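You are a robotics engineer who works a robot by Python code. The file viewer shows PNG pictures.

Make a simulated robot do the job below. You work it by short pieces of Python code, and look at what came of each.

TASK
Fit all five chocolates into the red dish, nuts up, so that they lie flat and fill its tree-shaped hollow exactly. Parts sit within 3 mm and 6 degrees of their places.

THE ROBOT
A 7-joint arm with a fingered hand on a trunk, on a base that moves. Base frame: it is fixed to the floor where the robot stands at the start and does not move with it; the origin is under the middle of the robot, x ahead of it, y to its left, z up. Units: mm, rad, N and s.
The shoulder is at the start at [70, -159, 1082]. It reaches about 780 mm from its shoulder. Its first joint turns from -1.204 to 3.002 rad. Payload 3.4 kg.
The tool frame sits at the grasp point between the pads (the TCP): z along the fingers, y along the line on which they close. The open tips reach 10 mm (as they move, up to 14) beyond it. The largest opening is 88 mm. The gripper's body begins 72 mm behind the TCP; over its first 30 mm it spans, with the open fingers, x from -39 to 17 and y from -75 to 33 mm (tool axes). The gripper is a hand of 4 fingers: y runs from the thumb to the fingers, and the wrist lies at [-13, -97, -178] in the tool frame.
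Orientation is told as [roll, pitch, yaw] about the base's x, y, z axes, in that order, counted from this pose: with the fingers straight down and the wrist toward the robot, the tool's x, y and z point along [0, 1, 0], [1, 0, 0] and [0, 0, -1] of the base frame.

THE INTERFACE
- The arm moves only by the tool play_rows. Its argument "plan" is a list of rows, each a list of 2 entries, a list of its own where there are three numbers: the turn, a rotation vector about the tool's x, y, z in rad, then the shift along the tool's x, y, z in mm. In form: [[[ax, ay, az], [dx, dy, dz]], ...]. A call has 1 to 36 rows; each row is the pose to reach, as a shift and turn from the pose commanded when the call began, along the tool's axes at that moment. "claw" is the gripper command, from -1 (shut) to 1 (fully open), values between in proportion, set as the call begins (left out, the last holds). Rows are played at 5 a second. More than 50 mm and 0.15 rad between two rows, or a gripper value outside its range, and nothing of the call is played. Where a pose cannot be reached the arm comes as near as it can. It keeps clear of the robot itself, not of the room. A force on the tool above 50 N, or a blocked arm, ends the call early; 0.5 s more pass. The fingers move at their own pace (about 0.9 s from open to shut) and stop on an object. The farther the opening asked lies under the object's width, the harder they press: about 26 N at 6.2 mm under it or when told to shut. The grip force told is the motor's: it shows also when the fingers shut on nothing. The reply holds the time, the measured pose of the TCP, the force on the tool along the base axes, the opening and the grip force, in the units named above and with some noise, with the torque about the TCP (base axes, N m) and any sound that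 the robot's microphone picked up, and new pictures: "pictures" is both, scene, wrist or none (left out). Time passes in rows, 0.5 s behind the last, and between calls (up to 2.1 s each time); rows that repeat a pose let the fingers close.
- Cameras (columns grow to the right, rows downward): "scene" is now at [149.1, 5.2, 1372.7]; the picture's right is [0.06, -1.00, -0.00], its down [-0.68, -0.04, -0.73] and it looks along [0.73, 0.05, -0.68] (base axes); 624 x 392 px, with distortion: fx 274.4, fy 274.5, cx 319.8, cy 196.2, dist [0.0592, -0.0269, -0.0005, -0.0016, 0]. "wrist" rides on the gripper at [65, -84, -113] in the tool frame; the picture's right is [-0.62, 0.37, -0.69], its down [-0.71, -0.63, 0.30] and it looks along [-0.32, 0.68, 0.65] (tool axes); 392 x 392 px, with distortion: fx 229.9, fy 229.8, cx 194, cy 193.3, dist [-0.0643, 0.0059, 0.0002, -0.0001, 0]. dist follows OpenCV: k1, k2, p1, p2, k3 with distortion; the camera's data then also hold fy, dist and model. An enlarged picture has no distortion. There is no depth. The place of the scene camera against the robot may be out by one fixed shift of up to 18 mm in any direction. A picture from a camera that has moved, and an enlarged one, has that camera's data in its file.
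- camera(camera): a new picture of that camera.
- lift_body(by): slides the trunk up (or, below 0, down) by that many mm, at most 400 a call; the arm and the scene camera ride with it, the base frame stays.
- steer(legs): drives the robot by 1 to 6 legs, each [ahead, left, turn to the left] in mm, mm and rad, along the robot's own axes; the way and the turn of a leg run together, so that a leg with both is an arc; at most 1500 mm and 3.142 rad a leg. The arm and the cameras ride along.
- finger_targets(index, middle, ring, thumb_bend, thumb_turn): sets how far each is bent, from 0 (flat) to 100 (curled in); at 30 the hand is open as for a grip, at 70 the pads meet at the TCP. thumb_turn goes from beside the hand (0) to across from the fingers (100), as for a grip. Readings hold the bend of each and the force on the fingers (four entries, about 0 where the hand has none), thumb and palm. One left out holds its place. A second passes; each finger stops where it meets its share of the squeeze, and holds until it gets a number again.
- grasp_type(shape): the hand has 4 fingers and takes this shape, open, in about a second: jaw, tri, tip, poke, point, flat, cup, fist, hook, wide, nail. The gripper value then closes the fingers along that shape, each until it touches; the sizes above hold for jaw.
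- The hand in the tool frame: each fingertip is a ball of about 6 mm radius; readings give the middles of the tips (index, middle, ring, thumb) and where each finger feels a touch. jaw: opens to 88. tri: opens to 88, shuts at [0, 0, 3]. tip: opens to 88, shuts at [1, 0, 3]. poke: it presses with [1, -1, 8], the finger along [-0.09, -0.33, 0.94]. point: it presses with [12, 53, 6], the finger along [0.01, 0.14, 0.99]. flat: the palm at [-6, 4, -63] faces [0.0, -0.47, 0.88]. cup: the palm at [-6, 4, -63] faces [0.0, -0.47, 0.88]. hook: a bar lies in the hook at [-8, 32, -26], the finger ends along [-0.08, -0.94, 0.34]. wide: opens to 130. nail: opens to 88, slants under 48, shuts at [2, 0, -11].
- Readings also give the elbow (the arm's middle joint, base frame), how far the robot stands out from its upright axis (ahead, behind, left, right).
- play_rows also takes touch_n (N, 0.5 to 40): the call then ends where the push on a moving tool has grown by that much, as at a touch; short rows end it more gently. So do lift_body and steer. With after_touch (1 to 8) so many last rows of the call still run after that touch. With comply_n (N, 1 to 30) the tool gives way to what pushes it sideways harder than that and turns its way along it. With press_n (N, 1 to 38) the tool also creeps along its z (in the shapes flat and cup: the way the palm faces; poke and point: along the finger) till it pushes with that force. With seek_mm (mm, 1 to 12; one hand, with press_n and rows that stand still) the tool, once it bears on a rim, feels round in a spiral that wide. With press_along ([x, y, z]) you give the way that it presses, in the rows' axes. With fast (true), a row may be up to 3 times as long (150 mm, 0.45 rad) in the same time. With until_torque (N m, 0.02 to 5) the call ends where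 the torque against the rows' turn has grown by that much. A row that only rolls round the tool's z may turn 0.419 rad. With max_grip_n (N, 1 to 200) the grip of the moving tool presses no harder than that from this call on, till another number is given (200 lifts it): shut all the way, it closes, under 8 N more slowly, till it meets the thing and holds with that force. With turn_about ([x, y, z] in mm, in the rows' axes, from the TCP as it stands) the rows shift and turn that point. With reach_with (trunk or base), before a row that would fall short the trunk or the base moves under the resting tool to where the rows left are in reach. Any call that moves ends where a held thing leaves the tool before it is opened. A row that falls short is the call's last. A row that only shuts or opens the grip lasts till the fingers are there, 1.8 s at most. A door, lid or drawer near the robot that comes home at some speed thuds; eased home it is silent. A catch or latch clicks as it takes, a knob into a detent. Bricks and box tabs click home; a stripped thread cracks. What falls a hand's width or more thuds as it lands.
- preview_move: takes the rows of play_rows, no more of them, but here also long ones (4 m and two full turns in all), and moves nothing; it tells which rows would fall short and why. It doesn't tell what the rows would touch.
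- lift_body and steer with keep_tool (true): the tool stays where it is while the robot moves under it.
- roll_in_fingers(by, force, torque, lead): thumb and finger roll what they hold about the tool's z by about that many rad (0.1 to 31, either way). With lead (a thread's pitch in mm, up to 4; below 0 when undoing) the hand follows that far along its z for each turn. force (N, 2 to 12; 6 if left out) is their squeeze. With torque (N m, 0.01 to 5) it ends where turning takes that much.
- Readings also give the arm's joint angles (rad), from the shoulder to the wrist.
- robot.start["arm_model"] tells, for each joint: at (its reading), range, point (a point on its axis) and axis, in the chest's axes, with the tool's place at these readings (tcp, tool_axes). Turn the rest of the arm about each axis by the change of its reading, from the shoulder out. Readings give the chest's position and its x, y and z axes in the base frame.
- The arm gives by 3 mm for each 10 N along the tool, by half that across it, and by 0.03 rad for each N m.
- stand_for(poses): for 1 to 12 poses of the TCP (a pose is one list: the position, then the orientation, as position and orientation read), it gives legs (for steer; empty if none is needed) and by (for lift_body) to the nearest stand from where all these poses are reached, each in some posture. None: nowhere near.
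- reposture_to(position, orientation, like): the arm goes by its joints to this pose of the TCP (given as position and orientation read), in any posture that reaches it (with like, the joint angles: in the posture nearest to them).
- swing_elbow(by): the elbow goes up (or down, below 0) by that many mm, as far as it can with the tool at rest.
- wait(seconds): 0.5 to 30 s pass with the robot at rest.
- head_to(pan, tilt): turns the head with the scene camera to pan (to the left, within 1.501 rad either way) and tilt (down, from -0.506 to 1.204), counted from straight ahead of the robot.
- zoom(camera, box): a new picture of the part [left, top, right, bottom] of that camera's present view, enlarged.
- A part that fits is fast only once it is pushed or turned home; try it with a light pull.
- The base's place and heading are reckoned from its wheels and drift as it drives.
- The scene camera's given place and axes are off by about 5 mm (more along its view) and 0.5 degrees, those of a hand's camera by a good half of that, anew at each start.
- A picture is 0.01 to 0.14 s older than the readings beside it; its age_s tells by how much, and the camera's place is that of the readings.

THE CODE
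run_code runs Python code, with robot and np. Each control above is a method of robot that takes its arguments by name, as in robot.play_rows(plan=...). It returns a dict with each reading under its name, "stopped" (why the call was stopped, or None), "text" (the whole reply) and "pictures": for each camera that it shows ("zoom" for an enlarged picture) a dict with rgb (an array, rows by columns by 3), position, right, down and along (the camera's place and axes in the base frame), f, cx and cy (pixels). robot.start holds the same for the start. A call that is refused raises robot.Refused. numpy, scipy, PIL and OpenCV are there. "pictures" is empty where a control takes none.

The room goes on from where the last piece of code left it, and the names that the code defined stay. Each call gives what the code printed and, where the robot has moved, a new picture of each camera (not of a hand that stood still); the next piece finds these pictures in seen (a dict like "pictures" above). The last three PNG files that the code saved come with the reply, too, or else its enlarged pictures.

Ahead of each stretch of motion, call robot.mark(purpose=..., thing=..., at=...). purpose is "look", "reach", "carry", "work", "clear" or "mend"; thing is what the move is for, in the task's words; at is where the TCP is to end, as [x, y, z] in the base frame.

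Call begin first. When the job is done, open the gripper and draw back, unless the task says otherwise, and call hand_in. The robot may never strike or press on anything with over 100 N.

Request:
begin()

```text
The code runs in /workdir/runs/start0.
time: 0.0
position: [495.1, -237.0, 1002.5]
orientation: [0.0, 0.0, -0.002]
force: [-0.3, 0.9, 1.3]
torque: [0.01, 0.04, -0.01]
gripper_width: 87.8
grasp_force: 0.0
shape: jaw
bend: [30.0, 30.0, 30.0, 30.0, 97.0]
finger forces: [0.0, 0.0, 0.0, 0.1, 0.0, 0.0]
fingertips: [[4.3, 48.8, 2.2], [-9.0, 49.4, 3.1], [-23.5, 50.0, -0.4], [0.1, -49.9, 1.3]]
joint angles: [2.744, -0.311, -0.525, 2.012, -1.824, 0.625, 1.85]
elbow: [199.6, -88.2, 1323.0]
trunk travel left (down, up): [-704.0, 136.0]
robot x, y, heading: [-2.1, -1.2, -0.001]
stands out: [559.0, 225.0, 221.0, 300.0]
chest position: [0.7, -2.6, 1081.4]
chest axes: [[1.0, 0.0, -0.0004], [0.0, 1.0, 0.0008], [0.0004, -0.0008, 1.0]]
head pan, tilt: [0.065, 0.75]
at 0 s; pictures: scene, wrist
```

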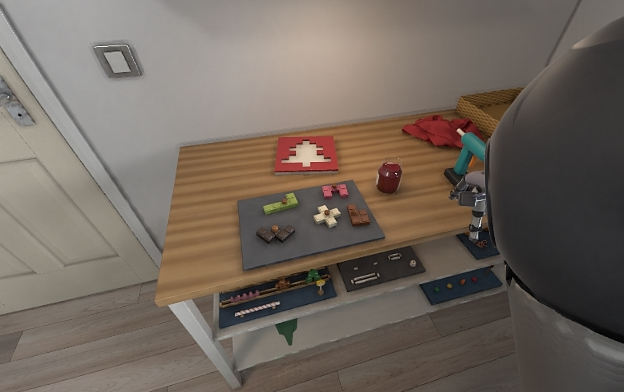

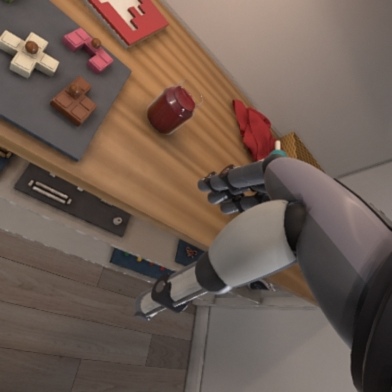

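```python
import numpy as np, cv2, json
from PIL import Image
print(robot.start.keys())
print({k:v for k,v in robot.start.items() if k not in('pictures','text')})
for k,p in robot.start['pictures'].items():
    print(k,{a:b for a,b in p.items() if a!='rgb'})
z1=robot.zoom(camera='scene',box=[230,170,390,275])
z2=robot.zoom(camera='scene',box=[260,120,360,185])
for z in (z1,z2):
    p=z['pictures']['zoom']; print(p['rgb'].shape,{a:b for a,b in p.items() if a!='rgb'})
```

```text
dict_keys(['stopped', 'text', 'time', 'position', 'orientation', 'force', 'torque', 'gripper_width', 'grasp_force', 'shape', 'bend', 'finger forces', 'fingertips', 'joint angles', 'elbow', 'trunk travel left (down, up)', 'robot x, y, heading', 'stands out', 'chest position', 'chest axes', 'head pan, tilt', 'pictures', 'arm_model'])
{'stopped': None, 'time': 0.0, 'position': [495.1, -237.0, 1002.5], 'orientation': [0.0, 0.0, -0.002], 'force': [-0.3, 0.9, 1.3], 'torque': [0.01, 0.04, -0.01], 'gripper_width': 87.8, 'grasp_force': 0.0, 'shape': 'jaw', 'bend': [30.0, 30.0, 30.0, 30.0, 97.0], 'finger forces': [0.0, 0.0, 0.0, 0.1, 0.0, 0.0], 'fingertips': [[4.3, 48.8, 2.2], [-9.0, 49.4, 3.1], [-23.5, 50.0, -0.4], [0.1, -49.9, 1.3]], 'joint angles': [2.744, -0.311, -0.525, 2.012, -1.824, 0.625, 1.85], 'elbow': [199.6, -88.2, 1323.0], 'trunk travel left (down, up)': [-704.0, 136.0], 'robot x, y, heading': [-2.1, -1.2, -0.001], 'stands out': [559.0, 225.0, 221.0, 300.0], 'chest position': [0.7, -2.6, 1081.4], 'chest axes': [[1.0, 0.0, -0.0004], [0.0, 1.0, 0.0008], [0.0004, -0.0008, 1.0]], 'head pan, tilt': [0.065, 0.75], 'arm_model': {'at': [2.74383, -0.31015, -0.52552, 2.01219, -1.82352, 0.625, 1.84953], 'range': [[-1.15192, 2.96706], [-0.40143, 2.56563], [-2.56563, 2.56563], [0.03491, 2.51327], [-2.86234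, 2.86234], [-2.00713, 2.00713], [-3.00197, 3.00197]], 'point': [[69.5, -91.3, 0.4], [69.5, -157.9, 0.4], [100.4, -132.2, 74.1], [197.1, -86.0, 240.5], [274.8, -136.5, 209.4], [397.5, -248.4, 100.1], [430.6, -248.4, 56.2]], 'axis': [[0.0, -1.0, 0.0008], [0.9221, -0.0003, -0.3869], [0.3684, 0.306, 0.8779], [0.3604, 0.8234, -0.4383], [0.6174, -0.5627, -0.5496], [0.7671, 0.2761, 0.5791], [0.6026, -0.0005, -0.7981]], 'slides': [False, False, False, False, False, False, False], 'tcp': [494.5, -235.9, -77.6], 'tool_axes': [[-0.0006, 1.0, -0.001], [1.0, 0.0006, 0.001], [0.001, -0.001, -1.0]]}}
scene {'position': array([ 149.1,    5.2, 1372.7]), 'right': array([ 6.39e-02, -9.98e-01, -8.00e-04]), 'down': array([-0.6806, -0.043 , -0.7314]), 'along': array([ 0.7299,  0.0473, -0.6819]), 'f': 274.4, 'cx': 319.8, 'cy': 196.2, 'fy': 274.5, 'dist': array([ 0.0592, -0.0269, -0.0005, -0.0016,  0.    ]), 'model': 'radial', 'age_s': 0.048}
wrist {'position': array([ 410.9, -170.9, 1115.1]), 'right': array([ 0.3693, -0.6208,  0.6915]), 'down': array([-0.6301, -0.7142, -0.3047]), 'along': array([ 0.6831, -0.3232, -0.6549]), 'f': 229.9, 'cx': 194.0, 'cy': 193.3, 'fy': 229.8, 'dist': array([-0.0643,  0.0059,  0.0002, -0.0001,  0.    ]), 'model': 'radial', 'age_s': 0.025}
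(388, 624, 3) {'position': array([ 149.1,    5.2, 1372.7]), 'right': array([ 6.39e-02, -9.98e-01, -8.00e-04]), 'down': array([-0.6806, -0.043 , -0.7314]), 'along': array([ 0.7299,  0.0473, -0.6819]), 'f': 1019.1, 'cx': 347.4, 'cy': 97.0, 'age_s': 0.048}
(388, 624, 3) {'position': array([ 149.1,    5.2, 1372.7]), 'right': array([ 6.39e-02, -9.98e-01, -8.00e-04]), 'down': array([-0.6806, -0.043 , -0.7314]), 'along': array([ 0.7299,  0.0473, -0.6819]), 'f': 1648.7, 'cx': 370.1, 'cy': 455.3, 'age_s': 0.048}
at 0 s; pictures: 002_zoom.png, 003_zoom.png
```

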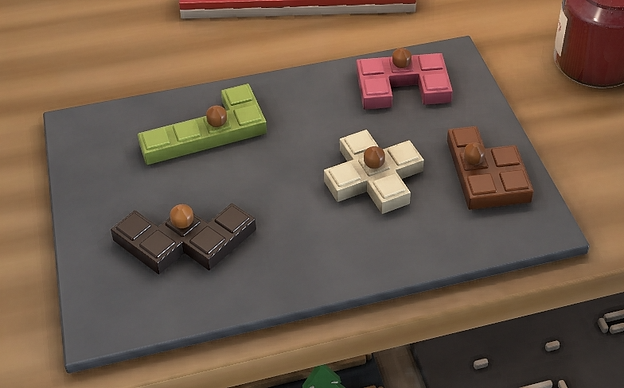

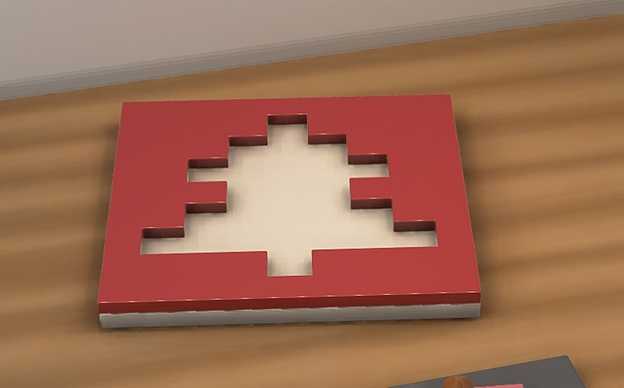

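```python
Z={}
def zoom(cam,box,name=None):
    p=robot.zoom(camera=cam,box=box)['pictures']['zoom']
    if name: Z[name]=p
    return p
for n,b in dict(L=[255,185,307,221],W=[250,215,302,251],U=[310,172,362,208]).items():
    p=zoom('scene',b,n); print(n,p['rgb'].shape,p['f'],p['cx'],p['cy'])
```

```text
L (388, 624, 3) 2964.6 729.1 120.5
W (388, 624, 3) 2971.2 783.6 -202.9
U (388, 624, 3) 2964.6 137.0 260.9
at 0 s; pictures: 004_zoom.png, 005_zoom.png, 006_zoom.png
```

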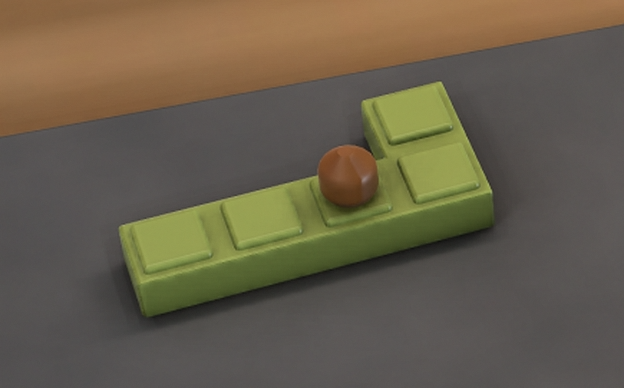

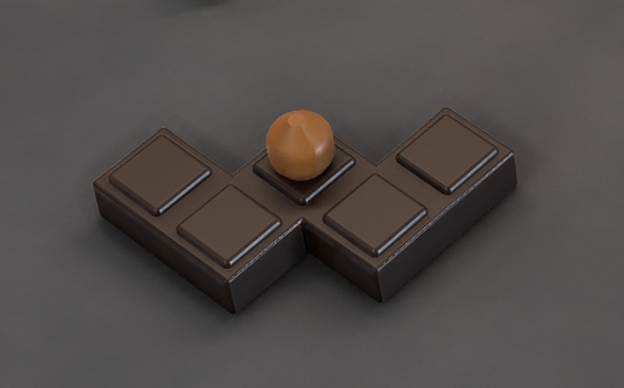

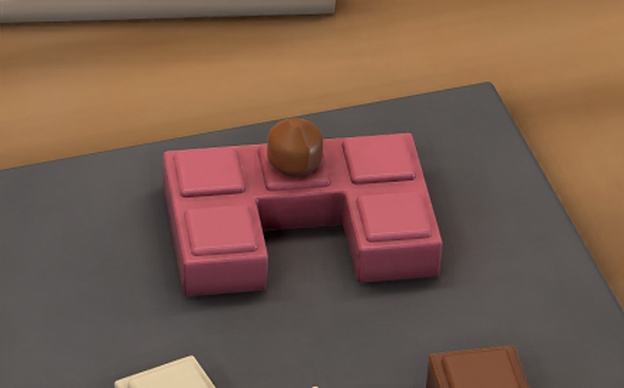

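```python
for n,b in dict(X=[301,198,353,234],P=[332,196,384,232],D=[270,130,346,178]).items():
    p=zoom('scene',b,n); print(n,p['rgb'].shape,p['f'],p['cx'],p['cy'])
```

```text
X (388, 624, 3) 2964.6 234.4 -19.9
P (388, 624, 3) 2958.1 -99.3 2.4
D (388, 624, 3) 2232.2 407.2 536.1
at 0 s; pictures: 007_zoom.png, 008_zoom.png, 009_zoom.png
```

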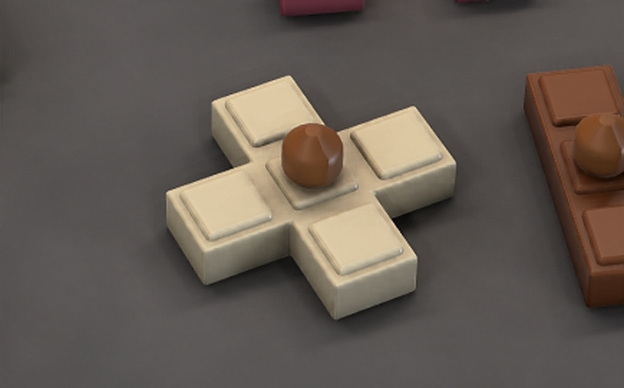

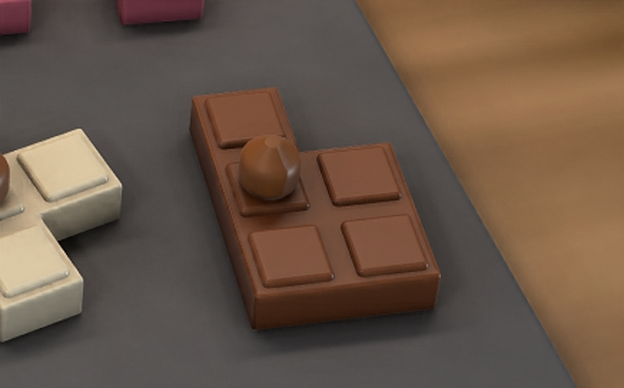

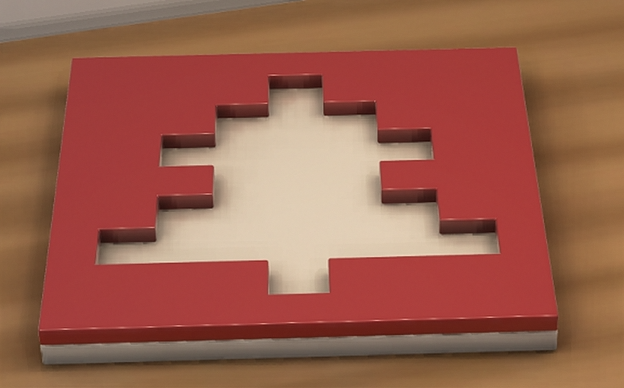

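```python
PC={'L':([(0,0),(1,0),(2,0),(3,0),(3,1)],(2,0)),
'W':([(0,0),(1,0),(1,1),(2,1),(2,2)],(1,1)),
'U':([(0,0),(0,1),(1,1),(2,1),(2,0)],(1,1)),
'X':([(1,0),(0,1),(1,1),(2,1),(1,2)],(1,1)),
'P':([(0,0),(1,0),(0,1),(1,1),(0,2)],(0,1))}
REL={k:[(c[0]-n[0],c[1]-n[1]) for c in cs] for k,(cs,n) in PC.items()}
tree={(0,-3)}|{(i,-2) for i in range(-3,4)}|{(i,-1) for i in range(-2,3)}|{(i,0) for i in range(-1,2)}|{(i,1) for i in range(-2,3)}|{(i,2) for i in range(-1,2)}|{(0,3)}
print(len(tree))
def rot(c,k):
    for _ in range(k%4): c=(-c[1],c[0])
    return c
opts={k:[(n,r,frozenset((n[0]+rot(c,r)[0],n[1]+rot(c,r)[1]) for c in REL[k])) for n in tree for r in (range(4) if k!='X' else [0])] for k in REL}
opts={k:[o for o in v if o[2]<=tree] for k,v in opts.items()}
sols=[]
def rec(ks,used,cur):
    if not ks: sols.append(dict(cur)); return
    for o in opts[ks[0]]:
        if not(o[2]&used): rec(ks[1:],used|o[2],cur+[(ks[0],o)])
rec(list(REL),frozenset(),[])
for s in sols:
    print({k:o[:2] for k,o in s.items()})
    for r in range(3,-4,-1):
        print(''.join(next(((k if o[0]!=(c,r) else k.lower()) for k,o in s.items() if (c,r) in o[2]),'.') for c in range(-3,4)))
for n,b in dict(w0a=[0,15,130,145],w0b=[70,0,170,100]).items():
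    p=zoom('wrist',b,n); print(n,p['rgb'].shape,p['f'],p['cx'],p['cy'],p['position'])
p=zoom('scene',[430,160,520,250],'hand0')
```

```text
25
{'L': ((1, -2), 2), 'W': ((-1, 0), 1), 'U': ((1, 0), 1), 'X': ((0, 2), 0), 'P': ((-2, -2), 1)}
...X...
..XxX..
.WWXUU.
..wWu..
.PPWUU.
PpPLlLL
...L...
w0a (392, 392, 3) 609.5 563.0 519.5 [ 410.9 -170.9 1115.1]
w0b (392, 392, 3) 799.8 469.0 720.5 [ 410.9 -170.9 1115.1]
at 0 s; pictures: 010_zoom.png, 011_zoom.png, 012_zoom.png
```

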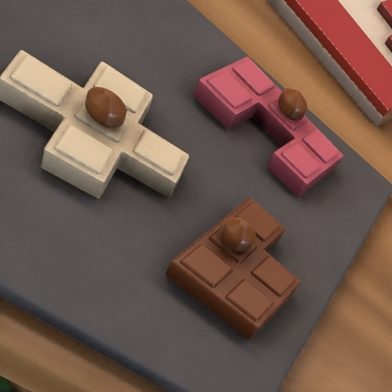

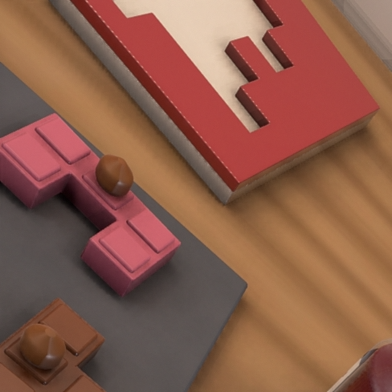

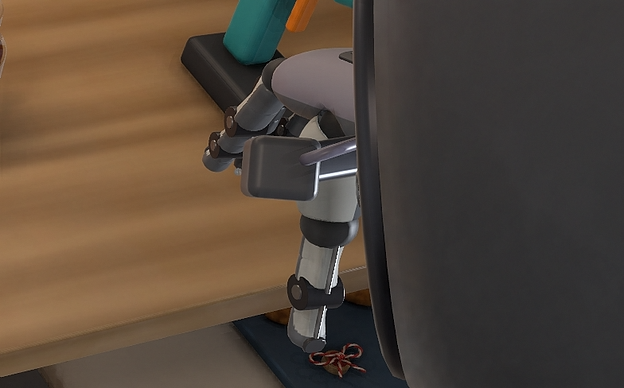

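```python
from scipy.optimize import least_squares
from scipy.spatial.transform import Rotation as Rot
def camR(p):
    M=np.array([p['right'],p['down'],p['along']],float)
    u,s,vt=np.linalg.svd(M); return u@vt
def ray(p,uv):
    d=camR(p).T@np.array([(uv[0]-p['cx'])/p['f'],(uv[1]-p['cy'])/p['f'],1.]); return d/np.linalg.norm(d)
def tri(obs):
    A=np.zeros((3,3));b=np.zeros(3)
    for p,uv in obs:
        d=ray(p,uv);M=np.eye(3)-np.outer(d,d);A+=M;b+=M@p['position']
    x=np.linalg.solve(A,b)
    return x,[np.linalg.norm(np.cross(x-p['position'],ray(p,uv))) for p,uv in obs]
def onz(p,uv,z):
    d=ray(p,uv); return p['position']+d*(z-p['position'][2])/d[2]
pairs=[('X',(417,258),'w0a',(104,181)),('X',(333,289),'w0a',(42,150)),('X',(457,165),'w0a',(188,155)),('X',(414,105),'w0a',(153,96)),
('P',(191,95),'w0a',(252,197)),('P',(276,87),'w0a',(283,226)),('P',(390,142),'w0a',(300,281)),('P',(440,277),'w0a',(254,330)),('P',(256,295),'w0a',(167,268)),
('U',(164,152),'w0a',(250,56)),('U',(412,133),'w0a',(343,155)),('U',(442,242),'w0a',(305,186)),('U',(183,265),'w0a',(198,80)),
('D',(557,316),'w0b',(233,190)),('D',(517,47),'w0b',(378,112))]
for a,u,b,v in pairs:
    x,e=tri([(Z[a],u),(Z[b],v)]); print(a,np.round(x,1),np.round(e,1))
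for a,u,b,v in [('P',(270,168),'w0a',(238,235)),('X',(312,156),'w0a',(105,107)),('U',(295,147),'w0a',(292,103))]:
    x,e=tri([(Z[a],u),(Z[b],v)]); print('nut',a,np.round(x,1),np.round(e,1))
def proj(p,X):
    c=(np.atleast_2d(X)-p['position'])@camR(p).T
    return np.c_[p['f']*c[:,0]/c[:,2]+p['cx'],p['f']*c[:,1]/c[:,2]+p['cy']]
R0=np.array([[0,1,0],[1,0,0],[0,0,-1.]]).T
def toolR(o): return Rot.from_euler('xyz',o).as_matrix()@R0
s=robot.start
tips=np.array(s['position'])+np.array(s['fingertips'])@toolR(s['orientation']).T
print(tips, proj(Z['hand0'],tips))
```

```text
X [638.8  -9.  818. ] [4.2 4.2]
X [626.4  11.2 818.1] [4.9 4.9]
X [671.5 -17.5 828.8] [3.6 3.6]
X [655.2  -5.6 860.9] [0.1 0.1]
P [713.3 -36.2 811.2] [3.7 3.7]
P [713.2 -58.6 815.2] [4. 4.]
P [696.1 -88.4 812.9] [4.5 4.5]
P [644.9 -98.5 816.2] [5.8 5.8]
P [634.1 -52.9 816.3] [7.2 7.2]
U [792.1  39.3 812.6] [2. 2.]
U [806.5 -31.8 810.2] [2.8 2.8]
U [758.9 -40.2 809.2] [4.4 4.4]
U [741.9  31.1 813.2] [3.6 3.6]
D [899.1  -8.4 796.7] [4.2 4.2]
D [1122.8   13.7  796.5] [0.3 0.3]
nut P [676.2 -55.7 821.9] [4.3 4.3]
nut X [665.   18.7 825.5] [4. 4.]
nut U [785.5   1.9 821.1] [2.8 2.8]
[[ 543.90850239 -232.79760853 1000.3       ]
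 [ 544.48190121 -246.09878193  999.4       ]
 [ 545.05290003 -260.59995293 1002.9       ]
 [ 445.2002998  -236.80020027 1001.2       ]] [[238.72203014 187.42016415]
 [268.20952058 189.28531351]
 [304.11769507 184.19666982]
 [326.84795504 366.37866631]]
at 0 s; pictures: none, as the robot has not moved
```

```python
p=zoom('scene',[440,175,492,211],'hand0a'); print(proj(p,tips))
p=zoom('scene',[450,215,502,251],'hand0b'); print(proj(p,tips))
p=zoom('wrist',[110,150,290,330],'w0tips'); print(proj(p,tips))
```

```text
[[220.38662065 306.80788668]
 [294.20653415 311.4771604 ]
 [384.1001906  298.73808931]
 [441.00384024 754.81824474]]
[[ 116.61632822 -122.96512394]
 [ 190.27335468 -118.30615318]
 [ 279.96865663 -131.01711492]
 [ 336.74674575  324.05667862]]
[[203.82617661  81.18444229]
 [223.09484672 105.33308592]
 [251.52758969 127.43195439]
 [ 80.41813351 337.27679528]]
at 0 s; pictures: 013_zoom.png, 014_zoom.png, 015_zoom.png
```

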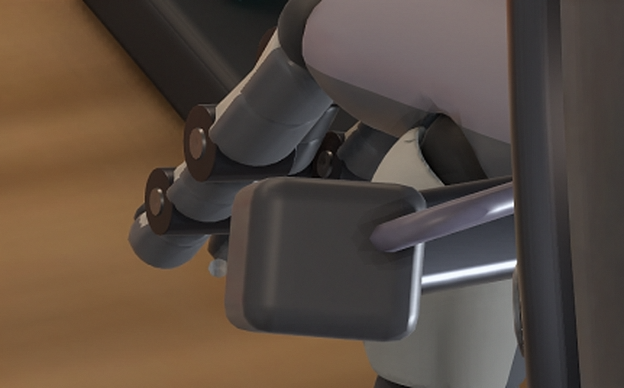

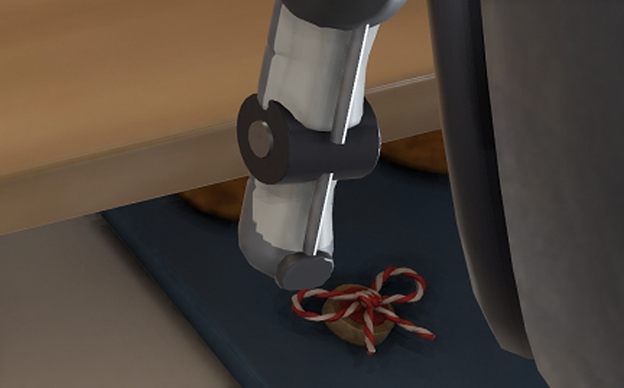

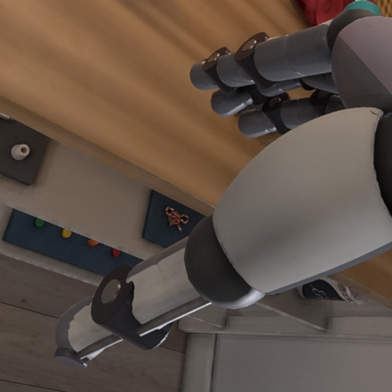

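```python
def outline(cells):
    cells=set(cells); E={}
    for (c,r) in cells:
        if (c,r-1) not in cells: E[(c-.5,r-.5)]=(c+.5,r-.5)
        if (c+1,r) not in cells: E[(c+.5,r-.5)]=(c+.5,r+.5)
        if (c,r+1) not in cells: E[(c+.5,r+.5)]=(c-.5,r+.5)
        if (c-1,r) not in cells: E[(c-.5,r+.5)]=(c-.5,r-.5)
    s=min(E);P=[s]
    while E[P[-1]]!=s: P.append(E[P[-1]])
    P=np.array(P);d1=P-np.roll(P,1,0);d2=np.roll(P,-1,0)-P
    return P[np.abs(d1[:,0]*d2[:,1]-d1[:,1]*d2[:,0])>.5]
OUT={k:outline(v) for k,v in REL.items()}; OUT['D']=outline(tree)
def R2(a): return np.array([[np.cos(a),-np.sin(a)],[np.sin(a),np.cos(a)]])
# obs: (img, obj, cell coords, level, uv)
obs=[('L','L',(-2.5,.5),'t',(119,226)),('L','L',(-2.5,-.5),'t',(141,281)),('L','L',(1.5,-.5),'t',(492,194)),('L','L',(1.5,1.5),'t',(442,81)),('L','L',(.5,1.5),'t',(362,100)),('L','L',(-2.5,-.5),'b',(146,317)),('L','L',(1.5,-.5),'b',(493,225)),
('X','X',(.5,1.5),'t',(290,75)),('X','X',(-.5,1.5),'t',(211,101)),('X','X',(-1.5,.5),'t',(166,191)),('X','X',(-1.5,-.5),'t',(202,252)),('X','X',(-.5,-1.5),'t',(333,289)),('X','X',(.5,-1.5),'t',(417,258)),('X','X',(1.5,-.5),'t',(457,165)),('X','X',(1.5,.5),'t',(414,105)),('X','X',(-.5,-1.5),'b',(335,320)),('X','X',(-1.5,-.5),'b',(206,285)),
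('P','P',(-.5,1.5),'t',(191,95)),('P','P',(.5,1.5),'t',(276,87)),('P','P',(1.5,.5),'t',(390,142)),('P','P',(1.5,-1.5),'t',(440,277)),('P','P',(-.5,-1.5),'t',(256,295)),('P','P',(-.5,-1.5),'b',(254,330)),
('U','U',(-1.5,.5),'t',(164,152)),('U','U',(1.5,.5),'t',(412,133)),('U','U',(1.5,-1.5),'t',(442,242)),('U','U',(.5,-1.5),'t',(357,250)),('U','U',(-.5,-1.5),'t',(267,258)),('U','U',(-1.5,-1.5),'t',(183,265)),('U','U',(-1.5,-1.5),'b',(186,296)),
('W','W',(-1.5,-.5),'t',(163,127)),('W','W',(-1.5,-1.5),'t',(93,183)),('W','W',(.5,-1.5),'t',(229,281)),('W','W',(1.5,-.5),'t',(379,270)),('W','W',(1.5,1.5),'t',(514,152)),('W','W',(.5,1.5),'t',(446,107)),('W','W',(.5,-1.5),'b',(234,314)),
('w0a','X',(.5,-1.5),'t',(104,181)),('w0a','X',(-.5,-1.5),'t',(42,150)),('w0a','X',(1.5,-.5),'t',(188,155)),
('w0a','P',(-.5,1.5),'t',(252,197)),('w0a','P',(.5,1.5),'t',(283,226)),('w0a','P',(1.5,.5),'t',(300,281)),('w0a','P',(1.5,-1.5),'t',(254,330)),('w0a','P',(-.5,-1.5),'t',(167,268)),
('w0a','U',(-1.5,.5),'t',(250,56)),('w0a','U',(1.5,.5),'t',(343,155)),('w0a','U',(1.5,-1.5),'t',(305,186)),('w0a','U',(-1.5,-1.5),'t',(198,80))]
obs=[o for o in obs if not(o[0]=='w0a' and o[1]=='X')]
obs+=[('D','D',(-.5,3.5),'d',(269,75)),('D','D',(.5,3.5),'d',(321,74)),('D','D',(-3.5,-1.5),'d',(98,230)),('D','D',(-3.5,-2.5),'d',(95,264)),('D','D',(3.5,-1.5),'d',(496,219)),('D','D',(3.5,-2.5),'d',(500,254)),('D','D',(-.5,-3.5),'d',(268,294)),('D','D',(.5,-3.5),'d',(330,293)),('D','D',(-2.5,1.5),'d',(162,135)),('D','D',(2.5,1.5),'d',(431,128)),
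('D','D',(-.5,3.5),'f',(269,89)),('D','D',(3.5,-1.5),'f',(494,234)),('D','D',(-3.5,-1.5),'f',(100,244)),
('w0b','D',(3.5,-2.5),'d',(251,133)),('w0b','D',(3.5,-1.5),'d',(270,123)),('w0b','D',(2.5,.5),'d',(277,72)),('w0b','D',(2.5,1.5),'d',(292,65))]
names='LWUXPD'
def unpack(x):
    return dict(sh=x[:3],sr=x[3:6],cell=x[6],t=x[7],b=x[8],d=x[9],f=x[10],pose={k:x[11+3*i:14+3*i] for i,k in enumerate(names)})
def camfix(n,m):
    p=Z[n]
    if n.startswith('w'): return p
    M=camR(p)@Rot.from_rotvec(m['sr']).as_matrix().T
    return dict(p,position=p['position']+m['sh'],right=M[0],down=M[1],along=M[2])
def res(x):
    m=unpack(x);r=[]
    for n,k,c,l,uv in obs:
        q=m['pose'][k];xy=q[:2]+R2(q[2])@np.array(c)*m['cell']
        r+=list((proj(camfix(n,m),[*xy,m[l]])[0]-uv)/2)
    r+=list((proj(camfix('hand0a',m),tips[0])[0]-(160,238))/10)+list((proj(camfix('hand0b',m),tips[3])[0]-(277,245))/10)
    return np.r_[r,m['sh']/12,m['sr']/0.008]
x0=np.r_[np.zeros(6),24,815,803,810,800, 760,150,-1.3, 640,150,-2.3, 785,0,-1.4, 665,18,-1.1, 676,-55,-1.4, 1000,80,-1.6]
S=least_squares(res,x0,loss='soft_l1');M0=unpack(S.x)
np.set_printoptions(precision=3,suppress=True,linewidth=160)
print(M0); r=res(S.x)
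for i,o in enumerate(obs):
    if np.abs(r[2*i:2*i+2]).max()>1.2: print(o,r[2*i:2*i+2]*2)
print(r[-10:])
sp=robot.start['pictures']['scene']
def undist(p,uv):
    K=np.array([[p['f'],0,p['cx']],[0,p['fy'],p['cy']],[0,0,1]])
    return cv2.undistortPoints(np.array([[uv]],float),K,np.array(p['dist']),P=K)[0,0]
Z['s0']=sp; c=camfix('s0',M0)
for n,uv in dict(tFL=(155,299),tBL=(181,147),tF2=(440,227),matFL=(244,268),matFR=(385,236),jar=(388,190),legfoot=(237,387)).items():
    print(n,onz(c,undist(sp,uv),0 if n=='legfoot' else M0['b']-6))
```

```text
{'sh': array([-3.499,  4.251, -3.114]), 'sr': array([-0.002,  0.003, -0.029]), 'cell': np.float64(23.048581824595832), 't': np.float64(833.4432296461753), 'b': np.float64(822.106006291184), 'd': np.float64(836.8653506304375), 'f': np.float64(829.9833956000655), 'pose': {'L': array([683.941, 124.737,  -1.177]), 'W': array([586.729, 135.648,  -2.222]), 'U': array([754.648, -12.794,  -1.42 ]), 'X': array([645.902,   7.1  ,  -1.094]), 'P': array([652.113, -64.591,  -1.378]), 'D': array([931.425,  82.467,  -1.488])}}
('L', 'L', (-2.5, 0.5), 't', (119, 226)) [ 0.946 -2.545]
('L', 'L', (-2.5, -0.5), 't', (141, 281)) [-1.517  3.89 ]
('L', 'L', (0.5, 1.5), 't', (362, 100)) [-3.293  1.191]
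('L', 'L', (1.5, -0.5), 'b', (493, 225)) [ 2.435 -0.07 ]
('X', 'X', (-0.5, -1.5), 'b', (335, 320)) [-3.037  0.05 ]
('P', 'P', (-0.5, -1.5), 't', (256, 295)) [-0.095  3.35 ]
('U', 'U', (1.5, -1.5), 't', (442, 242)) [0.008 2.407]
('U', 'U', (-0.5, -1.5), 't', (267, 258)) [ 3.435 -0.027]
('U', 'U', (-1.5, -1.5), 'b', (186, 296)) [-2.51  -0.214]
('W', 'W', (-1.5, -0.5), 't', (163, 127)) [ 3.864 -3.071]
('W', 'W', (0.5, -1.5), 't', (229, 281)) [0.043 3.304]
('W', 'W', (1.5, -0.5), 't', (379, 270)) [-3.937  2.87 ]
('W', 'W', (0.5, 1.5), 't', (446, 107)) [-1.846 -3.669]
('w0a', 'P', (-0.5, 1.5), 't', (252, 197)) [-4.342  0.205]
('w0a', 'P', (0.5, 1.5), 't', (283, 226)) [2.221 4.861]
('w0a', 'P', (-0.5, -1.5), 't', (167, 268)) [-0.829 -7.486]
('w0a', 'U', (1.5, 0.5), 't', (343, 155)) [1.641 3.534]
('w0b', 'D', (3.5, -2.5), 'd', (251, 133)) [-1.892 -3.092]
('w0b', 'D', (2.5, 1.5), 'd', (292, 65)) [2.562 0.264]
[ 0.128  0.566  0.64   0.173 -0.292  0.354 -0.259 -0.27   0.422 -3.652]
tFL [411.705 358.863 816.106]
tBL [973.013 532.467 816.106]
tF2 [ 628.53  -288.811  816.106]
matFL [488.582 194.133 816.106]
matFR [ 592.796 -141.833  816.106]
jar [ 769.419 -175.168  816.106]
legfoot [440.51  359.171   0.   ]
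at 0 s; pictures: none, as the robot has not moved
```

```python
AM=robot.start['arm_model']
q0=np.array(AM['at']);QR=np.array(AM['range']);AP=np.array(AM['point']);AX=np.array(AM['axis']);AX/=np.linalg.norm(AX,axis=1)[:,None]
T0=np.array(AM['tcp']);TA=np.array(AM['tool_axes']).T
def rodr(a,t):
    K=np.array([[0,-a[2],a[1]],[a[2],0,-a[0]],[-a[1],a[0],0]]);return np.eye(3)+np.sin(t)*K+(1-np.cos(t))*K@K
def fk(q):
    R=np.eye(3);t=np.zeros(3);P=[];A=[]
    for i in range(7):
        P.append(R@AP[i]+t);A.append(R@AX[i])
        Ri=rodr(AX[i],q[i]-q0[i]);t=t+R@(AP[i]-Ri@AP[i]);R=R@Ri
    return R@T0+t,R@TA,np.array(P),np.array(A)
def ik(p,R,q,n=60):
    q=q.copy()
    for _ in range(n):
        x,Rx,P,A=fk(q)
        e=np.r_[(p-x)/200,Rot.from_matrix(R@Rx.T).as_rotvec()]
        if np.linalg.norm(e)<1e-3: return q,True
        J=np.vstack([np.cross(A,x-P).T/200,A.T])
        free=np.ones(7,bool)
        for _ in range(3):
            Jf=J*free;dq=Jf.T@np.linalg.solve(Jf@Jf.T+1e-3*np.eye(6),e)
            bad=((q+dq>QR[:,1])&(q>=QR[:,1]-1e-9))|((q+dq<QR[:,0])&(q<=QR[:,0]+1e-9))
            if not bad.any():break
            free&=~bad
        dq*=min(1,.3/np.abs(dq).max());q=np.clip(q+dq,QR[:,0],QR[:,1])
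    return q,False
def yawrange(p):
    q=q0.copy()
    for s in np.linspace(0,1,8): q,ok=ik(T0+(p-T0)*s,toolR([0,0,0]),q)
    if not ok: return None
    out=[]
    for sg in(-1,1):
        qq=q.copy();y=0
        while abs(y)<4:
            q2,ok=ik(p,toolR([0,0,y+sg*.1]),qq)
            if not ok:break
            qq=q2;y+=sg*.1
        out.append(round(np.degrees(y)))
    return out
for z in(-235,-150,-330):
  print('z',z)
  for x in(300,400,500,600,650,700):
    print(x,[ (y,yawrange(np.array([x,y,z]))) for y in(-350,-250,-150,-50,50)])
```

```text
z -235
300 [(-350, [-11, 229]), (-250, None), (-150, None), (-50, None), (50, [-229, 6])]
400 [(-350, [-229, 229]), (-250, [-229, 206]), (-150, [-229, 195]), (-50, [-229, 229]), (50, [-229, 229])]
500 [(-350, [-201, 229]), (-250, [-212, 223]), (-150, [-229, 206]), (-50, [-229, 218]), (50, [-138, 178])]
600 [(-350, [-46, 57]), (-250, [-34, 86]), (-150, [-17, 103]), (-50, [0, 103]), (50, None)]
650 [(-350, [-40, 34]), (-250, [-29, 57]), (-150, [-17, 69]), (-50, [0, 74]), (50, None)]
700 [(-350, [-23, 0]), (-250, [-23, 29]), (-150, [-11, 40]), (-50, None), (50, None)]
z -150
300 [(-350, [-6, 201]), (-250, None), (-150, None), (-50, None), (50, [-229, 6])]
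400 [(-350, [-229, 218]), (-250, [-229, 195]), (-150, [0, 189]), (-50, [-229, 229]), (50, [-126, 183])]
500 [(-350, [-52, 138]), (-250, [-34, 218]), (-150, [-17, 201]), (-50, [0, 195]), (50, None)]
600 [(-350, [-46, 63]), (-250, [-29, 86]), (-150, [-17, 103]), (-50, [0, 109]), (50, None)]
650 [(-350, [-34, 34]), (-250, [-29, 57]), (-150, [-11, 74]), (-50, [0, 74]), (50, None)]
700 [(-350, [-23, 0]), (-250, [-23, 29]), (-150, [-11, 40]), (-50, None), (50, None)]
z -330
300 [(-350, [-229, 229]), (-250, None), (-150, None), (-50, None), (50, [-229, 229])]
400 [(-350, [-229, 229]), (-250, [-229, 212]), (-150, [-229, 195]), (-50, [-229, 183]), (50, [-229, 229])]
500 [(-350, [-172, 109]), (-250, [-229, 229]), (-150, [-229, 212]), (-50, [-229, 212]), (50, [-115, 155])]
600 [(-350, [-103, 52]), (-250, [-109, 74]), (-150, [-103, 92]), (-50, [-86, 92]), (50, [-57, 86])]
650 [(-350, [-34, 23]), (-250, [-29, 46]), (-150, [-17, 63]), (-50, [0, 63]), (50, None)]
700 [(-350, None), (-250, [-17, 11]), (-150, [-11, 29]), (-50, None), (50, None)]
at 0 s; pictures: none, as the robot has not moved
```

```python
poses=[[[684,125,850],[0,0,-1.0]],[[587,136,850],[0,0,-1.0]],[[755,-13,850],[0,0,-.3]],[[646,7,850],[0,0,.6]],[[652,-65,850],[0,0,-.2]],
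[[888,55,855],[0,0,1.83]],[[930,105,855],[0,0,1.3]],[[933,60,855],[0,0,1.2]],[[977,86,855],[0,0,.2]],[[882,124,855],[0,0,1.26]]]
try:
    print(robot.stand_for(poses=poses)['text'])
except Exception as e: print(e)
robot.mark(purpose='look',thing='the table edge and the chocolates',at=[495,-237,1002])
r=robot.head_to(pan=-0.15,tilt=1.0); print(r['text']); Z['s1']=r['pictures']['scene']
```

```text
a pose must be a list of 6 entries
time: 1.2
position: [495.5, -236.9, 1002.8]
orientation: [0.002, 0.0, -0.002]
force: [0.3, -0.1, 0.9]
torque: [0.03, -0.01, 0.01]
gripper_width: 87.8
grasp_force: 0.1
shape: jaw
bend: [30.0, 30.0, 30.0, 30.0, 97.0]
finger forces: [0.0, 0.0, 0.1, 0.1, 0.1, 0.0]
fingertips: [[4.3, 48.8, 2.2], [-9.0, 49.4, 3.1], [-23.5, 50.0, -0.4], [0.1, -49.9, 1.3]]
joint angles: [2.744, -0.311, -0.525, 2.011, -1.826, 0.627, 1.854]
elbow: [199.9, -86.9, 1320.6]
trunk travel left (down, up): [-704.0, 136.0]
robot x, y, heading: [-2.1, -1.2, -0.001]
stands out: [560.0, 225.0, 221.0, 300.0]
chest position: [0.7, -2.6, 1081.4]
chest axes: [[1.0, 0.0, -0.0004], [0.0, 1.0, 0.0008], [0.0004, -0.0008, 1.0]]
head pan, tilt: [-0.148, 1.0]
at 1 s; pictures: scene, wrist
```

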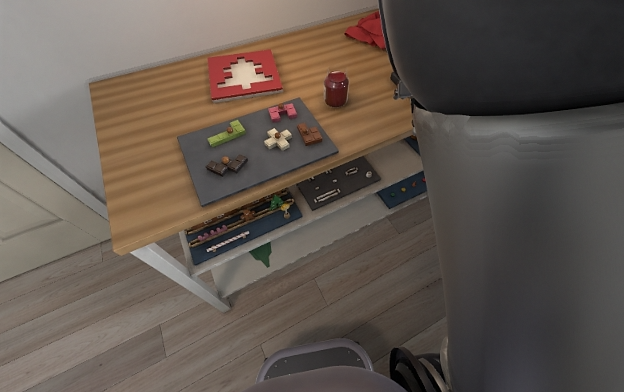

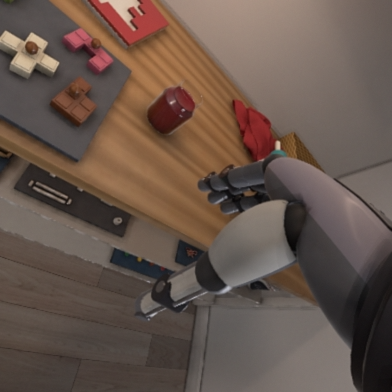

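```python
poses=[a+b for a,b in poses]
try:
    print(robot.stand_for(poses=poses)['text'])
except Exception as e: print(e)
print({a:b for a,b in Z['s1'].items() if a!='rgb'})
p=zoom('scene',[200,270,460,392],'base1')
p=zoom('scene',[90,140,400,335],'shelf1')
c=camfix('s1',M0)
for z in (100,200,300,400):
    print(z,[np.round(onz(c,undist(Z['s1'],uv),z)) for uv in[(258,380),(272,355),(285,348),(345,339),(360,345),(374,370)]])
```

```text
legs: [[300.0, -150.0, 0.0], [0.0, 0.0, 0.524]]
by: 0.0
{'position': array([ 131. ,  -13.2, 1350.1]), 'right': array([-0.148, -0.989, -0.001]), 'down': array([-0.833,  0.125, -0.54 ]), 'along': array([ 0.534, -0.079, -0.842]), 'f': 274.4, 'cx': 319.8, 'cy': 196.2, 'fy': 274.5, 'dist': array([ 0.059, -0.027, -0.001, -0.002,  0.   ]), 'model': 'radial', 'age_s': 0.018}
100 [array([151., 217., 100.]), array([221., 160., 100.]), array([235., 108., 100.]), array([ 223., -132.,  100.]), array([ 192., -186.,  100.]), array([ 104., -217.,  100.])]
200 [array([150., 199., 200.]), array([214., 146., 200.]), array([226.,  99., 200.]), array([ 215., -122.,  200.]), array([ 187., -171.,  200.]), array([ 106., -200.,  200.])]
300 [array([148., 181., 300.]), array([206., 133., 300.]), array([218.,  89., 300.]), array([ 208., -112.,  300.]), array([ 182., -157.,  300.]), array([ 108., -183.,  300.])]
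400 [array([146., 163., 400.]), array([199., 119., 400.]), array([209.,  80., 400.]), array([ 200., -102.,  400.]), array([ 177., -143.,  400.]), array([ 110., -167.,  400.])]
at 1 s; pictures: scene, wrist, 019_zoom.png, 020_zoom.png
```

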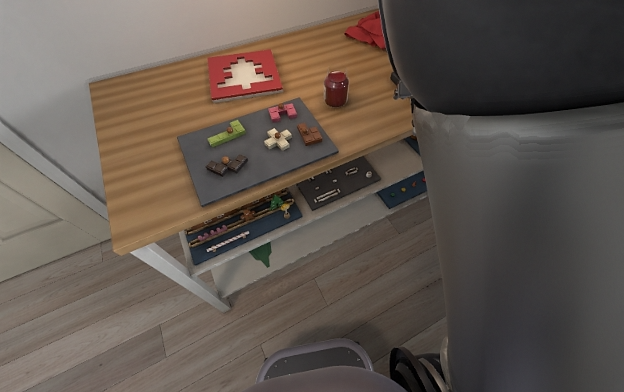

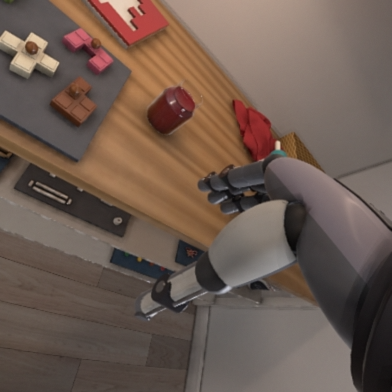

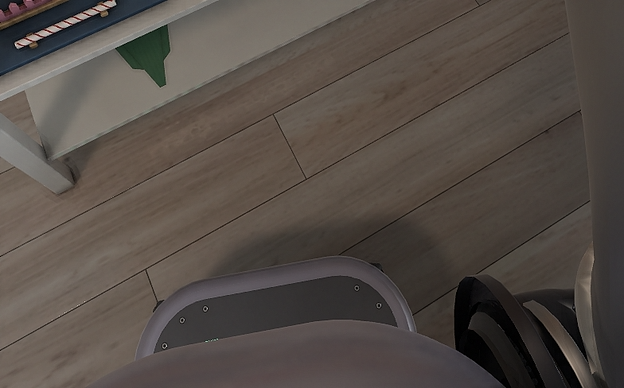

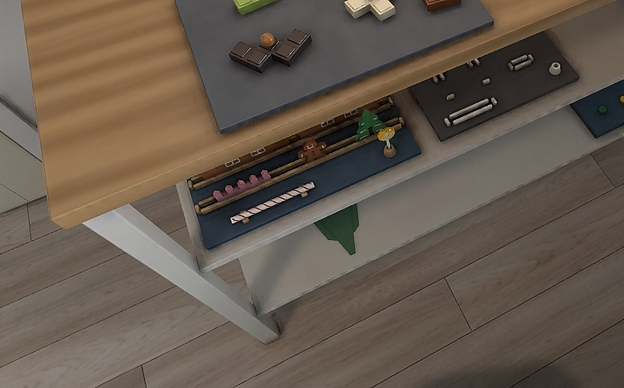

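```python
last=r
def rel_rows(p0,Rm0,poses):
    return [[Rot.from_matrix(Rm0.T@Rm).as_rotvec().tolist(),(Rm0.T@(np.array(p)-p0)).tolist()] for p,Rm in poses]
TGT={'L':((1,-2),2),'W':((-1,0),1),'U':((1,0),1),'X':((0,2),0),'P':((-2,-2),1)}
def tgt(m,k):
    D=m['pose']['D'];return np.r_[D[:2]+R2(D[2])@np.array(TGT[k][0])*m['cell'],D[2]+TGT[k][1]*np.pi/2]
def wrap(a): return (a+np.pi)%(2*np.pi)-np.pi
def virt(stand,xy,z,yaw):
    q=R2(-stand[2])@(np.array(xy)-stand[:2]); return (np.r_[q,z],toolR([0,0,yaw-stand[2]]))
def seq(stand,k,ypick,dy,dz=0):
    a=M0['pose'][k];b=tgt(M0,k);P=[]
    p0=np.array(last['position'])
    v=virt(stand,a[:2],900+dz,ypick);y1=ypick-stand[2]
    for s in np.linspace(0,1,5)[1:]: P.append((p0+(v[0]-p0)*s,toolR([0,0,y1*s])))
    P.append(virt(stand,a[:2],845+dz,ypick))
    for s in np.linspace(0,1,7): P.append(virt(stand,a[:2]+(b[:2]-a[:2])*s,890+dz,ypick+dy*s))
    P.append(virt(stand,b[:2],850+dz,ypick+dy))
    return robot.preview_move(plan=rel_rows(p0,toolR(last['orientation']),P))
DY={k:wrap(tgt(M0,k)[2]-M0['pose'][k][2]) for k in TGT};print(DY)
st=np.array([290,-110,.524])
for yp in(-1.3,-1.0,-.7): print('L',yp,seq(st,'L',yp,DY['L'])['text'])
for yp in(3.3,3.6): print('L-',yp,seq(st,'L',yp,DY['L']-2*np.pi)['text'])
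for yp in(-1.0,-.7,-.4): print('W',yp,seq(st,'W',yp,DY['W'])['text'])
```

```text
{'L': np.float64(2.830108873801005), 'W': np.float64(2.304650631684959), 'U': np.float64(1.502627434260261), 'X': np.float64(-0.39466464910829124), 'P': np.float64(1.460328727632466)}
L -1.3 would fall short: row 1, 2, 3, 4, 5, 6, 7, 8, 9, 10 (row 1: the arm would meet the robot's body; short by 16.0 mm and 0.122 rad; another posture of the arm reaches the last pose; with reach_with the robot looks for a place from which the rows are in reach)
fingertips at the last pose, as now bent (base frame): [[621.0, -111.0, 848.0], [634.0, -118.0, 847.0], [646.0, -125.0, 850.0], [573.0, -198.0, 849.0]]
L -1.0 would fall short: row 1, 2, 3, 4, 5, 6, 7, 8, 9 (row 1: the arm would meet the robot's body; short by 11.0 mm and 0.07 rad; another posture of the arm reaches the last pose; with reach_with the robot looks for a place from which the rows are in reach)
fingertips at the last pose, as now bent (base frame): [[607.0, -107.0, 848.0], [621.0, -109.0, 847.0], [635.0, -113.0, 850.0], [587.0, -204.0, 849.0]]
L -0.7 would fall short: row 2, 3, 4, 5, 6, 7, 8, 9 (row 2: the arm would meet the robot's body; short by 66.0 mm and 0.314 rad; another posture of the arm reaches the last pose; with reach_with the robot looks for a place from which the rows are in reach)
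fingertips at the last pose, as now bent (base frame): [[593.0, -107.0, 848.0], [607.0, -105.0, 847.0], [621.0, -104.0, 850.0], [601.0, -205.0, 849.0]]
L- 3.3 would fall short: row 11, 12, 13 (row 11: the arm would meet the robot's body; short by 3.0 mm and 0.052 rad; another posture of the arm reaches the last pose; with reach_with the robot looks for a place from which the rows are in reach)
fingertips at the last pose, as now bent (base frame): [[641.0, -182.0, 848.0], [633.0, -194.0, 847.0], [624.0, -204.0, 850.0], [560.0, -124.0, 849.0]]
L- 3.6 would fall short: row 12, 13 (row 12: the arm would meet the robot's body; short by 17.0 mm and 0.262 rad; another posture of the arm reaches the last pose; with reach_with the robot looks for a place from which the rows are in reach)
fingertips at the last pose, as now bent (base frame): [[647.0, -169.0, 848.0], [643.0, -182.0, 847.0], [638.0, -195.0, 850.0], [553.0, -137.0, 849.0]]
W -1.0 would fall short: row 1, 2, 3, 4, 5, 6, 7, 8, 9, 10 (row 1: the arm would meet the robot's body; short by 18.0 mm and 0.087 rad; another posture of the arm reaches the last pose; with reach_with the robot looks for a place from which the rows are in reach)
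fingertips at the last pose, as now bent (base frame): [[692.0, -95.0, 848.0], [703.0, -104.0, 847.0], [712.0, -114.0, 850.0], [625.0, -168.0, 849.0]]
W -0.7 would fall short: row 1, 2, 3, 4, 5, 6, 7, 8, 9 (row 1: the arm would meet the robot's body; short by 10.0 mm and 0.035 rad; another posture of the arm reaches the last pose; with reach_with the robot looks for a place from which the rows are in reach)
fingertips at the last pose, as now bent (base frame): [[679.0, -88.0, 848.0], [692.0, -93.0, 847.0], [705.0, -100.0, 850.0], [637.0, -177.0, 849.0]]
W -0.4 would fall short: row 1, 2, 3, 4, 5, 6, 7, 8, 9, 12, 13 (row 1: the arm would meet the robot's body; short by 11.0 mm and 0.035 rad; no clear posture reaches the last pose from here; it does with the base 100.0 mm ahead and 0.0 to the left; it does with the tool turned by [-0.105, -0.506, 0.0] rad about the base axes; with reach_with the robot looks for a place from which the rows are in reach)
fingertips at the last pose, as now bent (base frame): [[665.0, -84.0, 848.0], [679.0, -86.0, 847.0], [693.0, -88.0, 850.0], [651.0, -182.0, 849.0]]
at 1 s; pictures: scene, wrist
```

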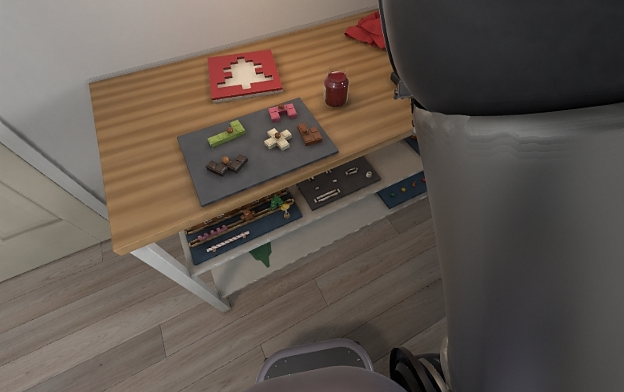

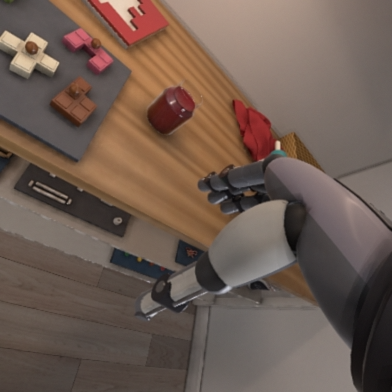

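```python
SH=AP[1].copy()
def swivel(q):
    x,R,P,A=fk(q);W=P[5];E=P[3];u=(W-SH)/np.linalg.norm(W-SH)
    dn=np.array([0,0,-1.]);dn-=u*(dn@u);dn/=np.linalg.norm(dn);rt=np.cross(dn,u)
    e=E-SH;return np.arctan2(e@rt,e@dn)
print('sw0',np.degrees(swivel(q0)))
def margin(q): return np.minimum(q-QR[:,0],QR[:,1]-q).min()
rng=np.random.default_rng(0)
def allsol(p,R,n=60):
    out=[]
    for _ in range(n):
        q,ok=ik(p,R,QR[:,0]+rng.random(7)*(QR[:,1]-QR[:,0]),40)
        if ok: out.append(q)
    return out
st=np.array([290,-110,.524])
def chestpose(st,xy,z,yaw,cz=1081.4):
    p,R=virt(st,xy,z,yaw);return p-np.array([0,0,cz]),R
import time;t=time.time()
for nm,xy,yaw in[('Lpick',M0['pose']['L'][:2],-1.0),('Lplace',tgt(M0,'L')[:2],1.83),('Wpick',M0['pose']['W'][:2],-.8),('Wplace',tgt(M0,'W')[:2],1.5),('Xplace',tgt(M0,'X')[:2],.8)]:
    p,R=chestpose(st,xy,848,yaw);S_=allsol(p,R,40);S_.sort(key=swivel)
    print(nm,p)
    for q in S_[::2]: print('   ',round(np.degrees(swivel(q))),np.round(q,2),round(margin(q),2),np.round(fk(q)[2][3]))
print(time.time()-t)
```

```text
sw0 -152.83496108356144
code8:26: RuntimeWarning: divide by zero encountered in scalar divide
  dq*=min(1,.3/np.abs(dq).max());q=np.clip(q+dq,QR[:,0],QR[:,1])
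Lpick [ 458.534    6.134 -233.4  ]
    98 [ 1.58  0.15  1.38  1.5   1.42  2.01 -0.29] 0.0 [ 350. -172.   -2.]
    98 [ 1.58  0.15  1.38  1.5  -1.72 -2.01  2.85] 0.0 [ 350. -172.   -2.]
    99 [ 1.6   0.15  1.36  1.5  -1.71 -1.99  2.85] 0.02 [ 350. -171.    2.]
    108 [ 1.69  0.12  1.25  1.5   1.55  1.89 -0.28] 0.11 [ 349. -164.   26.]
    132 [ 1.95 -0.02  0.93  1.5   1.85  1.62 -0.32] 0.38 [ 335. -130.   89.]
    173 [ 2.28 -0.4   0.47  1.5  -0.7  -1.22  2.56] 0.0 [278. -37. 145.]
    173 [ 2.28 -0.4   0.47  1.5   2.45  1.21 -0.58] 0.0 [278. -37. 145.]
Lplace [ 600.137 -155.434 -233.4  ]
    -177 [ 1.98  0.14 -0.11  1.   -2.33  1.07  1.22] 0.53 [ 334. -201.   85.]
    -170 [ 1.97  0.08 -0.22  1.01  0.94 -1.12 -1.96] 0.49 [ 336. -187.   84.]
    -113 [ 1.68 -0.29 -1.13  1.   -1.29  1.56  1.1 ] 0.11 [ 345. -103.   18.]
    43 [ 1.03  0.5   2.55  1.01 -1.78 -1.53 -1.08] 0.02 [ 299. -279. -108.]
    53 [1.09 0.56 2.38 1.01 1.51 1.45 2.07] 0.19 [ 298. -291.  -95.]
    53 [1.09 0.57 2.37 1.   1.51 1.45 2.07] 0.19 [ 298. -291.  -94.]
    102 [1.58 0.68 1.34 1.   2.31 1.08 1.93] 0.55 [ 304. -313.   -4.]
    118 [ 1.74  0.63  0.99  1.01 -0.52 -1.   -1.33] 0.97 [ 309. -303.   26.]
    130 [1.83 0.56 0.76 1.01 2.86 0.96 1.71] 0.0 [ 313. -291.   45.]
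    167 [ 1.98  0.27  0.12  1.01  0.51 -0.99 -1.8 ] 0.68 [ 329. -230.   83.]
    180 [ 1.98  0.17 -0.07  1.   -2.39  1.06  1.24] 0.47 [ 333. -207.   85.]
Wpick [ 379.824   64.221 -233.4  ]
    99 [ 1.6   0.01  1.37  1.7  -1.65 -2.01  3.  ] 0.0 [ 350. -133.    3.]
    99 [ 1.61  0.01  1.36  1.7   1.5   2.   -0.14] 0.01 [ 349. -132.    5.]
    129 [ 1.98 -0.13  1.05  1.7  -1.3  -1.62  2.96] 0.04 [326. -96.  96.]
    143 [ 2.13 -0.23  0.93  1.7   2.    1.46 -0.24] 0.17 [305. -71. 128.]
    160 [ 2.32 -0.38  0.79  1.7   2.23  1.27 -0.35] 0.02 [268. -34. 156.]
    162 [ 2.33 -0.4   0.78  1.7   2.26  1.25 -0.37] 0.0 [264. -30. 158.]
    162 [ 2.33 -0.4   0.78  1.7  -0.88 -1.25  2.77] 0.0 [264. -30. 158.]
Wplace [ 661.511 -133.454 -233.4  ]
    -174 [ 1.84  0.07 -0.13  0.73 -2.29  0.95  1.62] 0.47 [ 346. -182.   48.]
    -167 [ 1.83  0.03 -0.24  0.73 -2.16  0.98  1.59] 0.43 [ 346. -173.   47.]
    -132 [ 1.72 -0.16 -0.82  0.73 -1.55  1.19  1.52] 0.24 [ 349. -133.   23.]
    -65 [ 1.31 -0.23 -2.    0.73 -0.49  1.52  1.73] 0.17 [ 342. -120.  -59.]
    -39 [ 1.18 -0.13 -2.44  0.73 -0.07  1.56  1.88] 0.12 [ 337. -140.  -85.]
    51 [ 1.21  0.4   2.33  0.73 -1.77 -1.25 -0.86] 0.23 [ 326. -246.  -75.]
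    80 [1.39 0.48 1.79 0.73 1.84 1.08 2.28] 0.7 [ 327. -262.  -41.]
    100 [ 1.53  0.48  1.4   0.73 -0.94 -0.97 -0.93] 0.7 [ 330. -263.  -14.]
    116 [1.64 0.45 1.08 0.73 2.53 0.9  2.12] 0.34 [ 333. -257.    6.]
    130 [1.72 0.4  0.83 0.73 2.8  0.86 2.03] 0.06 [ 335. -247.   21.]
    132 [1.73 0.39 0.78 0.73 2.86 0.86 2.01] 0.0 [ 336. -245.   24.]
    132 [1.73 0.39 0.78 0.73 2.86 0.86 2.01] 0.0 [ 336. -245.   24.]
    179 [ 1.85  0.11 -0.02  0.73  0.72 -0.92 -1.49] 0.52 [ 345. -190.   48.]
Xplace [ 693.339 -173.989 -233.4  ]
    -161 [ 1.9  -0.05 -0.34  0.9  -2.14  0.57  2.16] 0.35 [ 343. -153.   66.]
    -125 [ 1.74 -0.27 -0.92  0.9   1.64 -0.82 -1.08] 0.13 [ 344. -105.   30.]
    -37 [ 1.1  -0.18 -2.5   0.9   2.86 -1.3  -0.65] 0.0 [ 328. -124. -105.]
    81 [ 1.37  0.55  1.77  0.9  -1.81 -0.9   0.07] 0.79 [ 318. -281.  -43.]
    140 [ 1.84  0.39  0.61  0.9  -0.68 -0.49 -0.14] 0.79 [ 331. -248.   49.]
    144 [1.86 0.36 0.55 0.9  2.56 0.48 2.95] 0.05 [ 332. -243.   53.]
    154 [1.9  0.29 0.37 0.9  2.86 0.45 2.8 ] 0.0 [ 335. -228.   62.]
    172 [ 1.93  0.16  0.09  0.9   0.28 -0.45 -0.65] 0.56 [ 339. -199.   71.]
6.809711694717407
at 1 s; pictures: none, as the robot has not moved
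```

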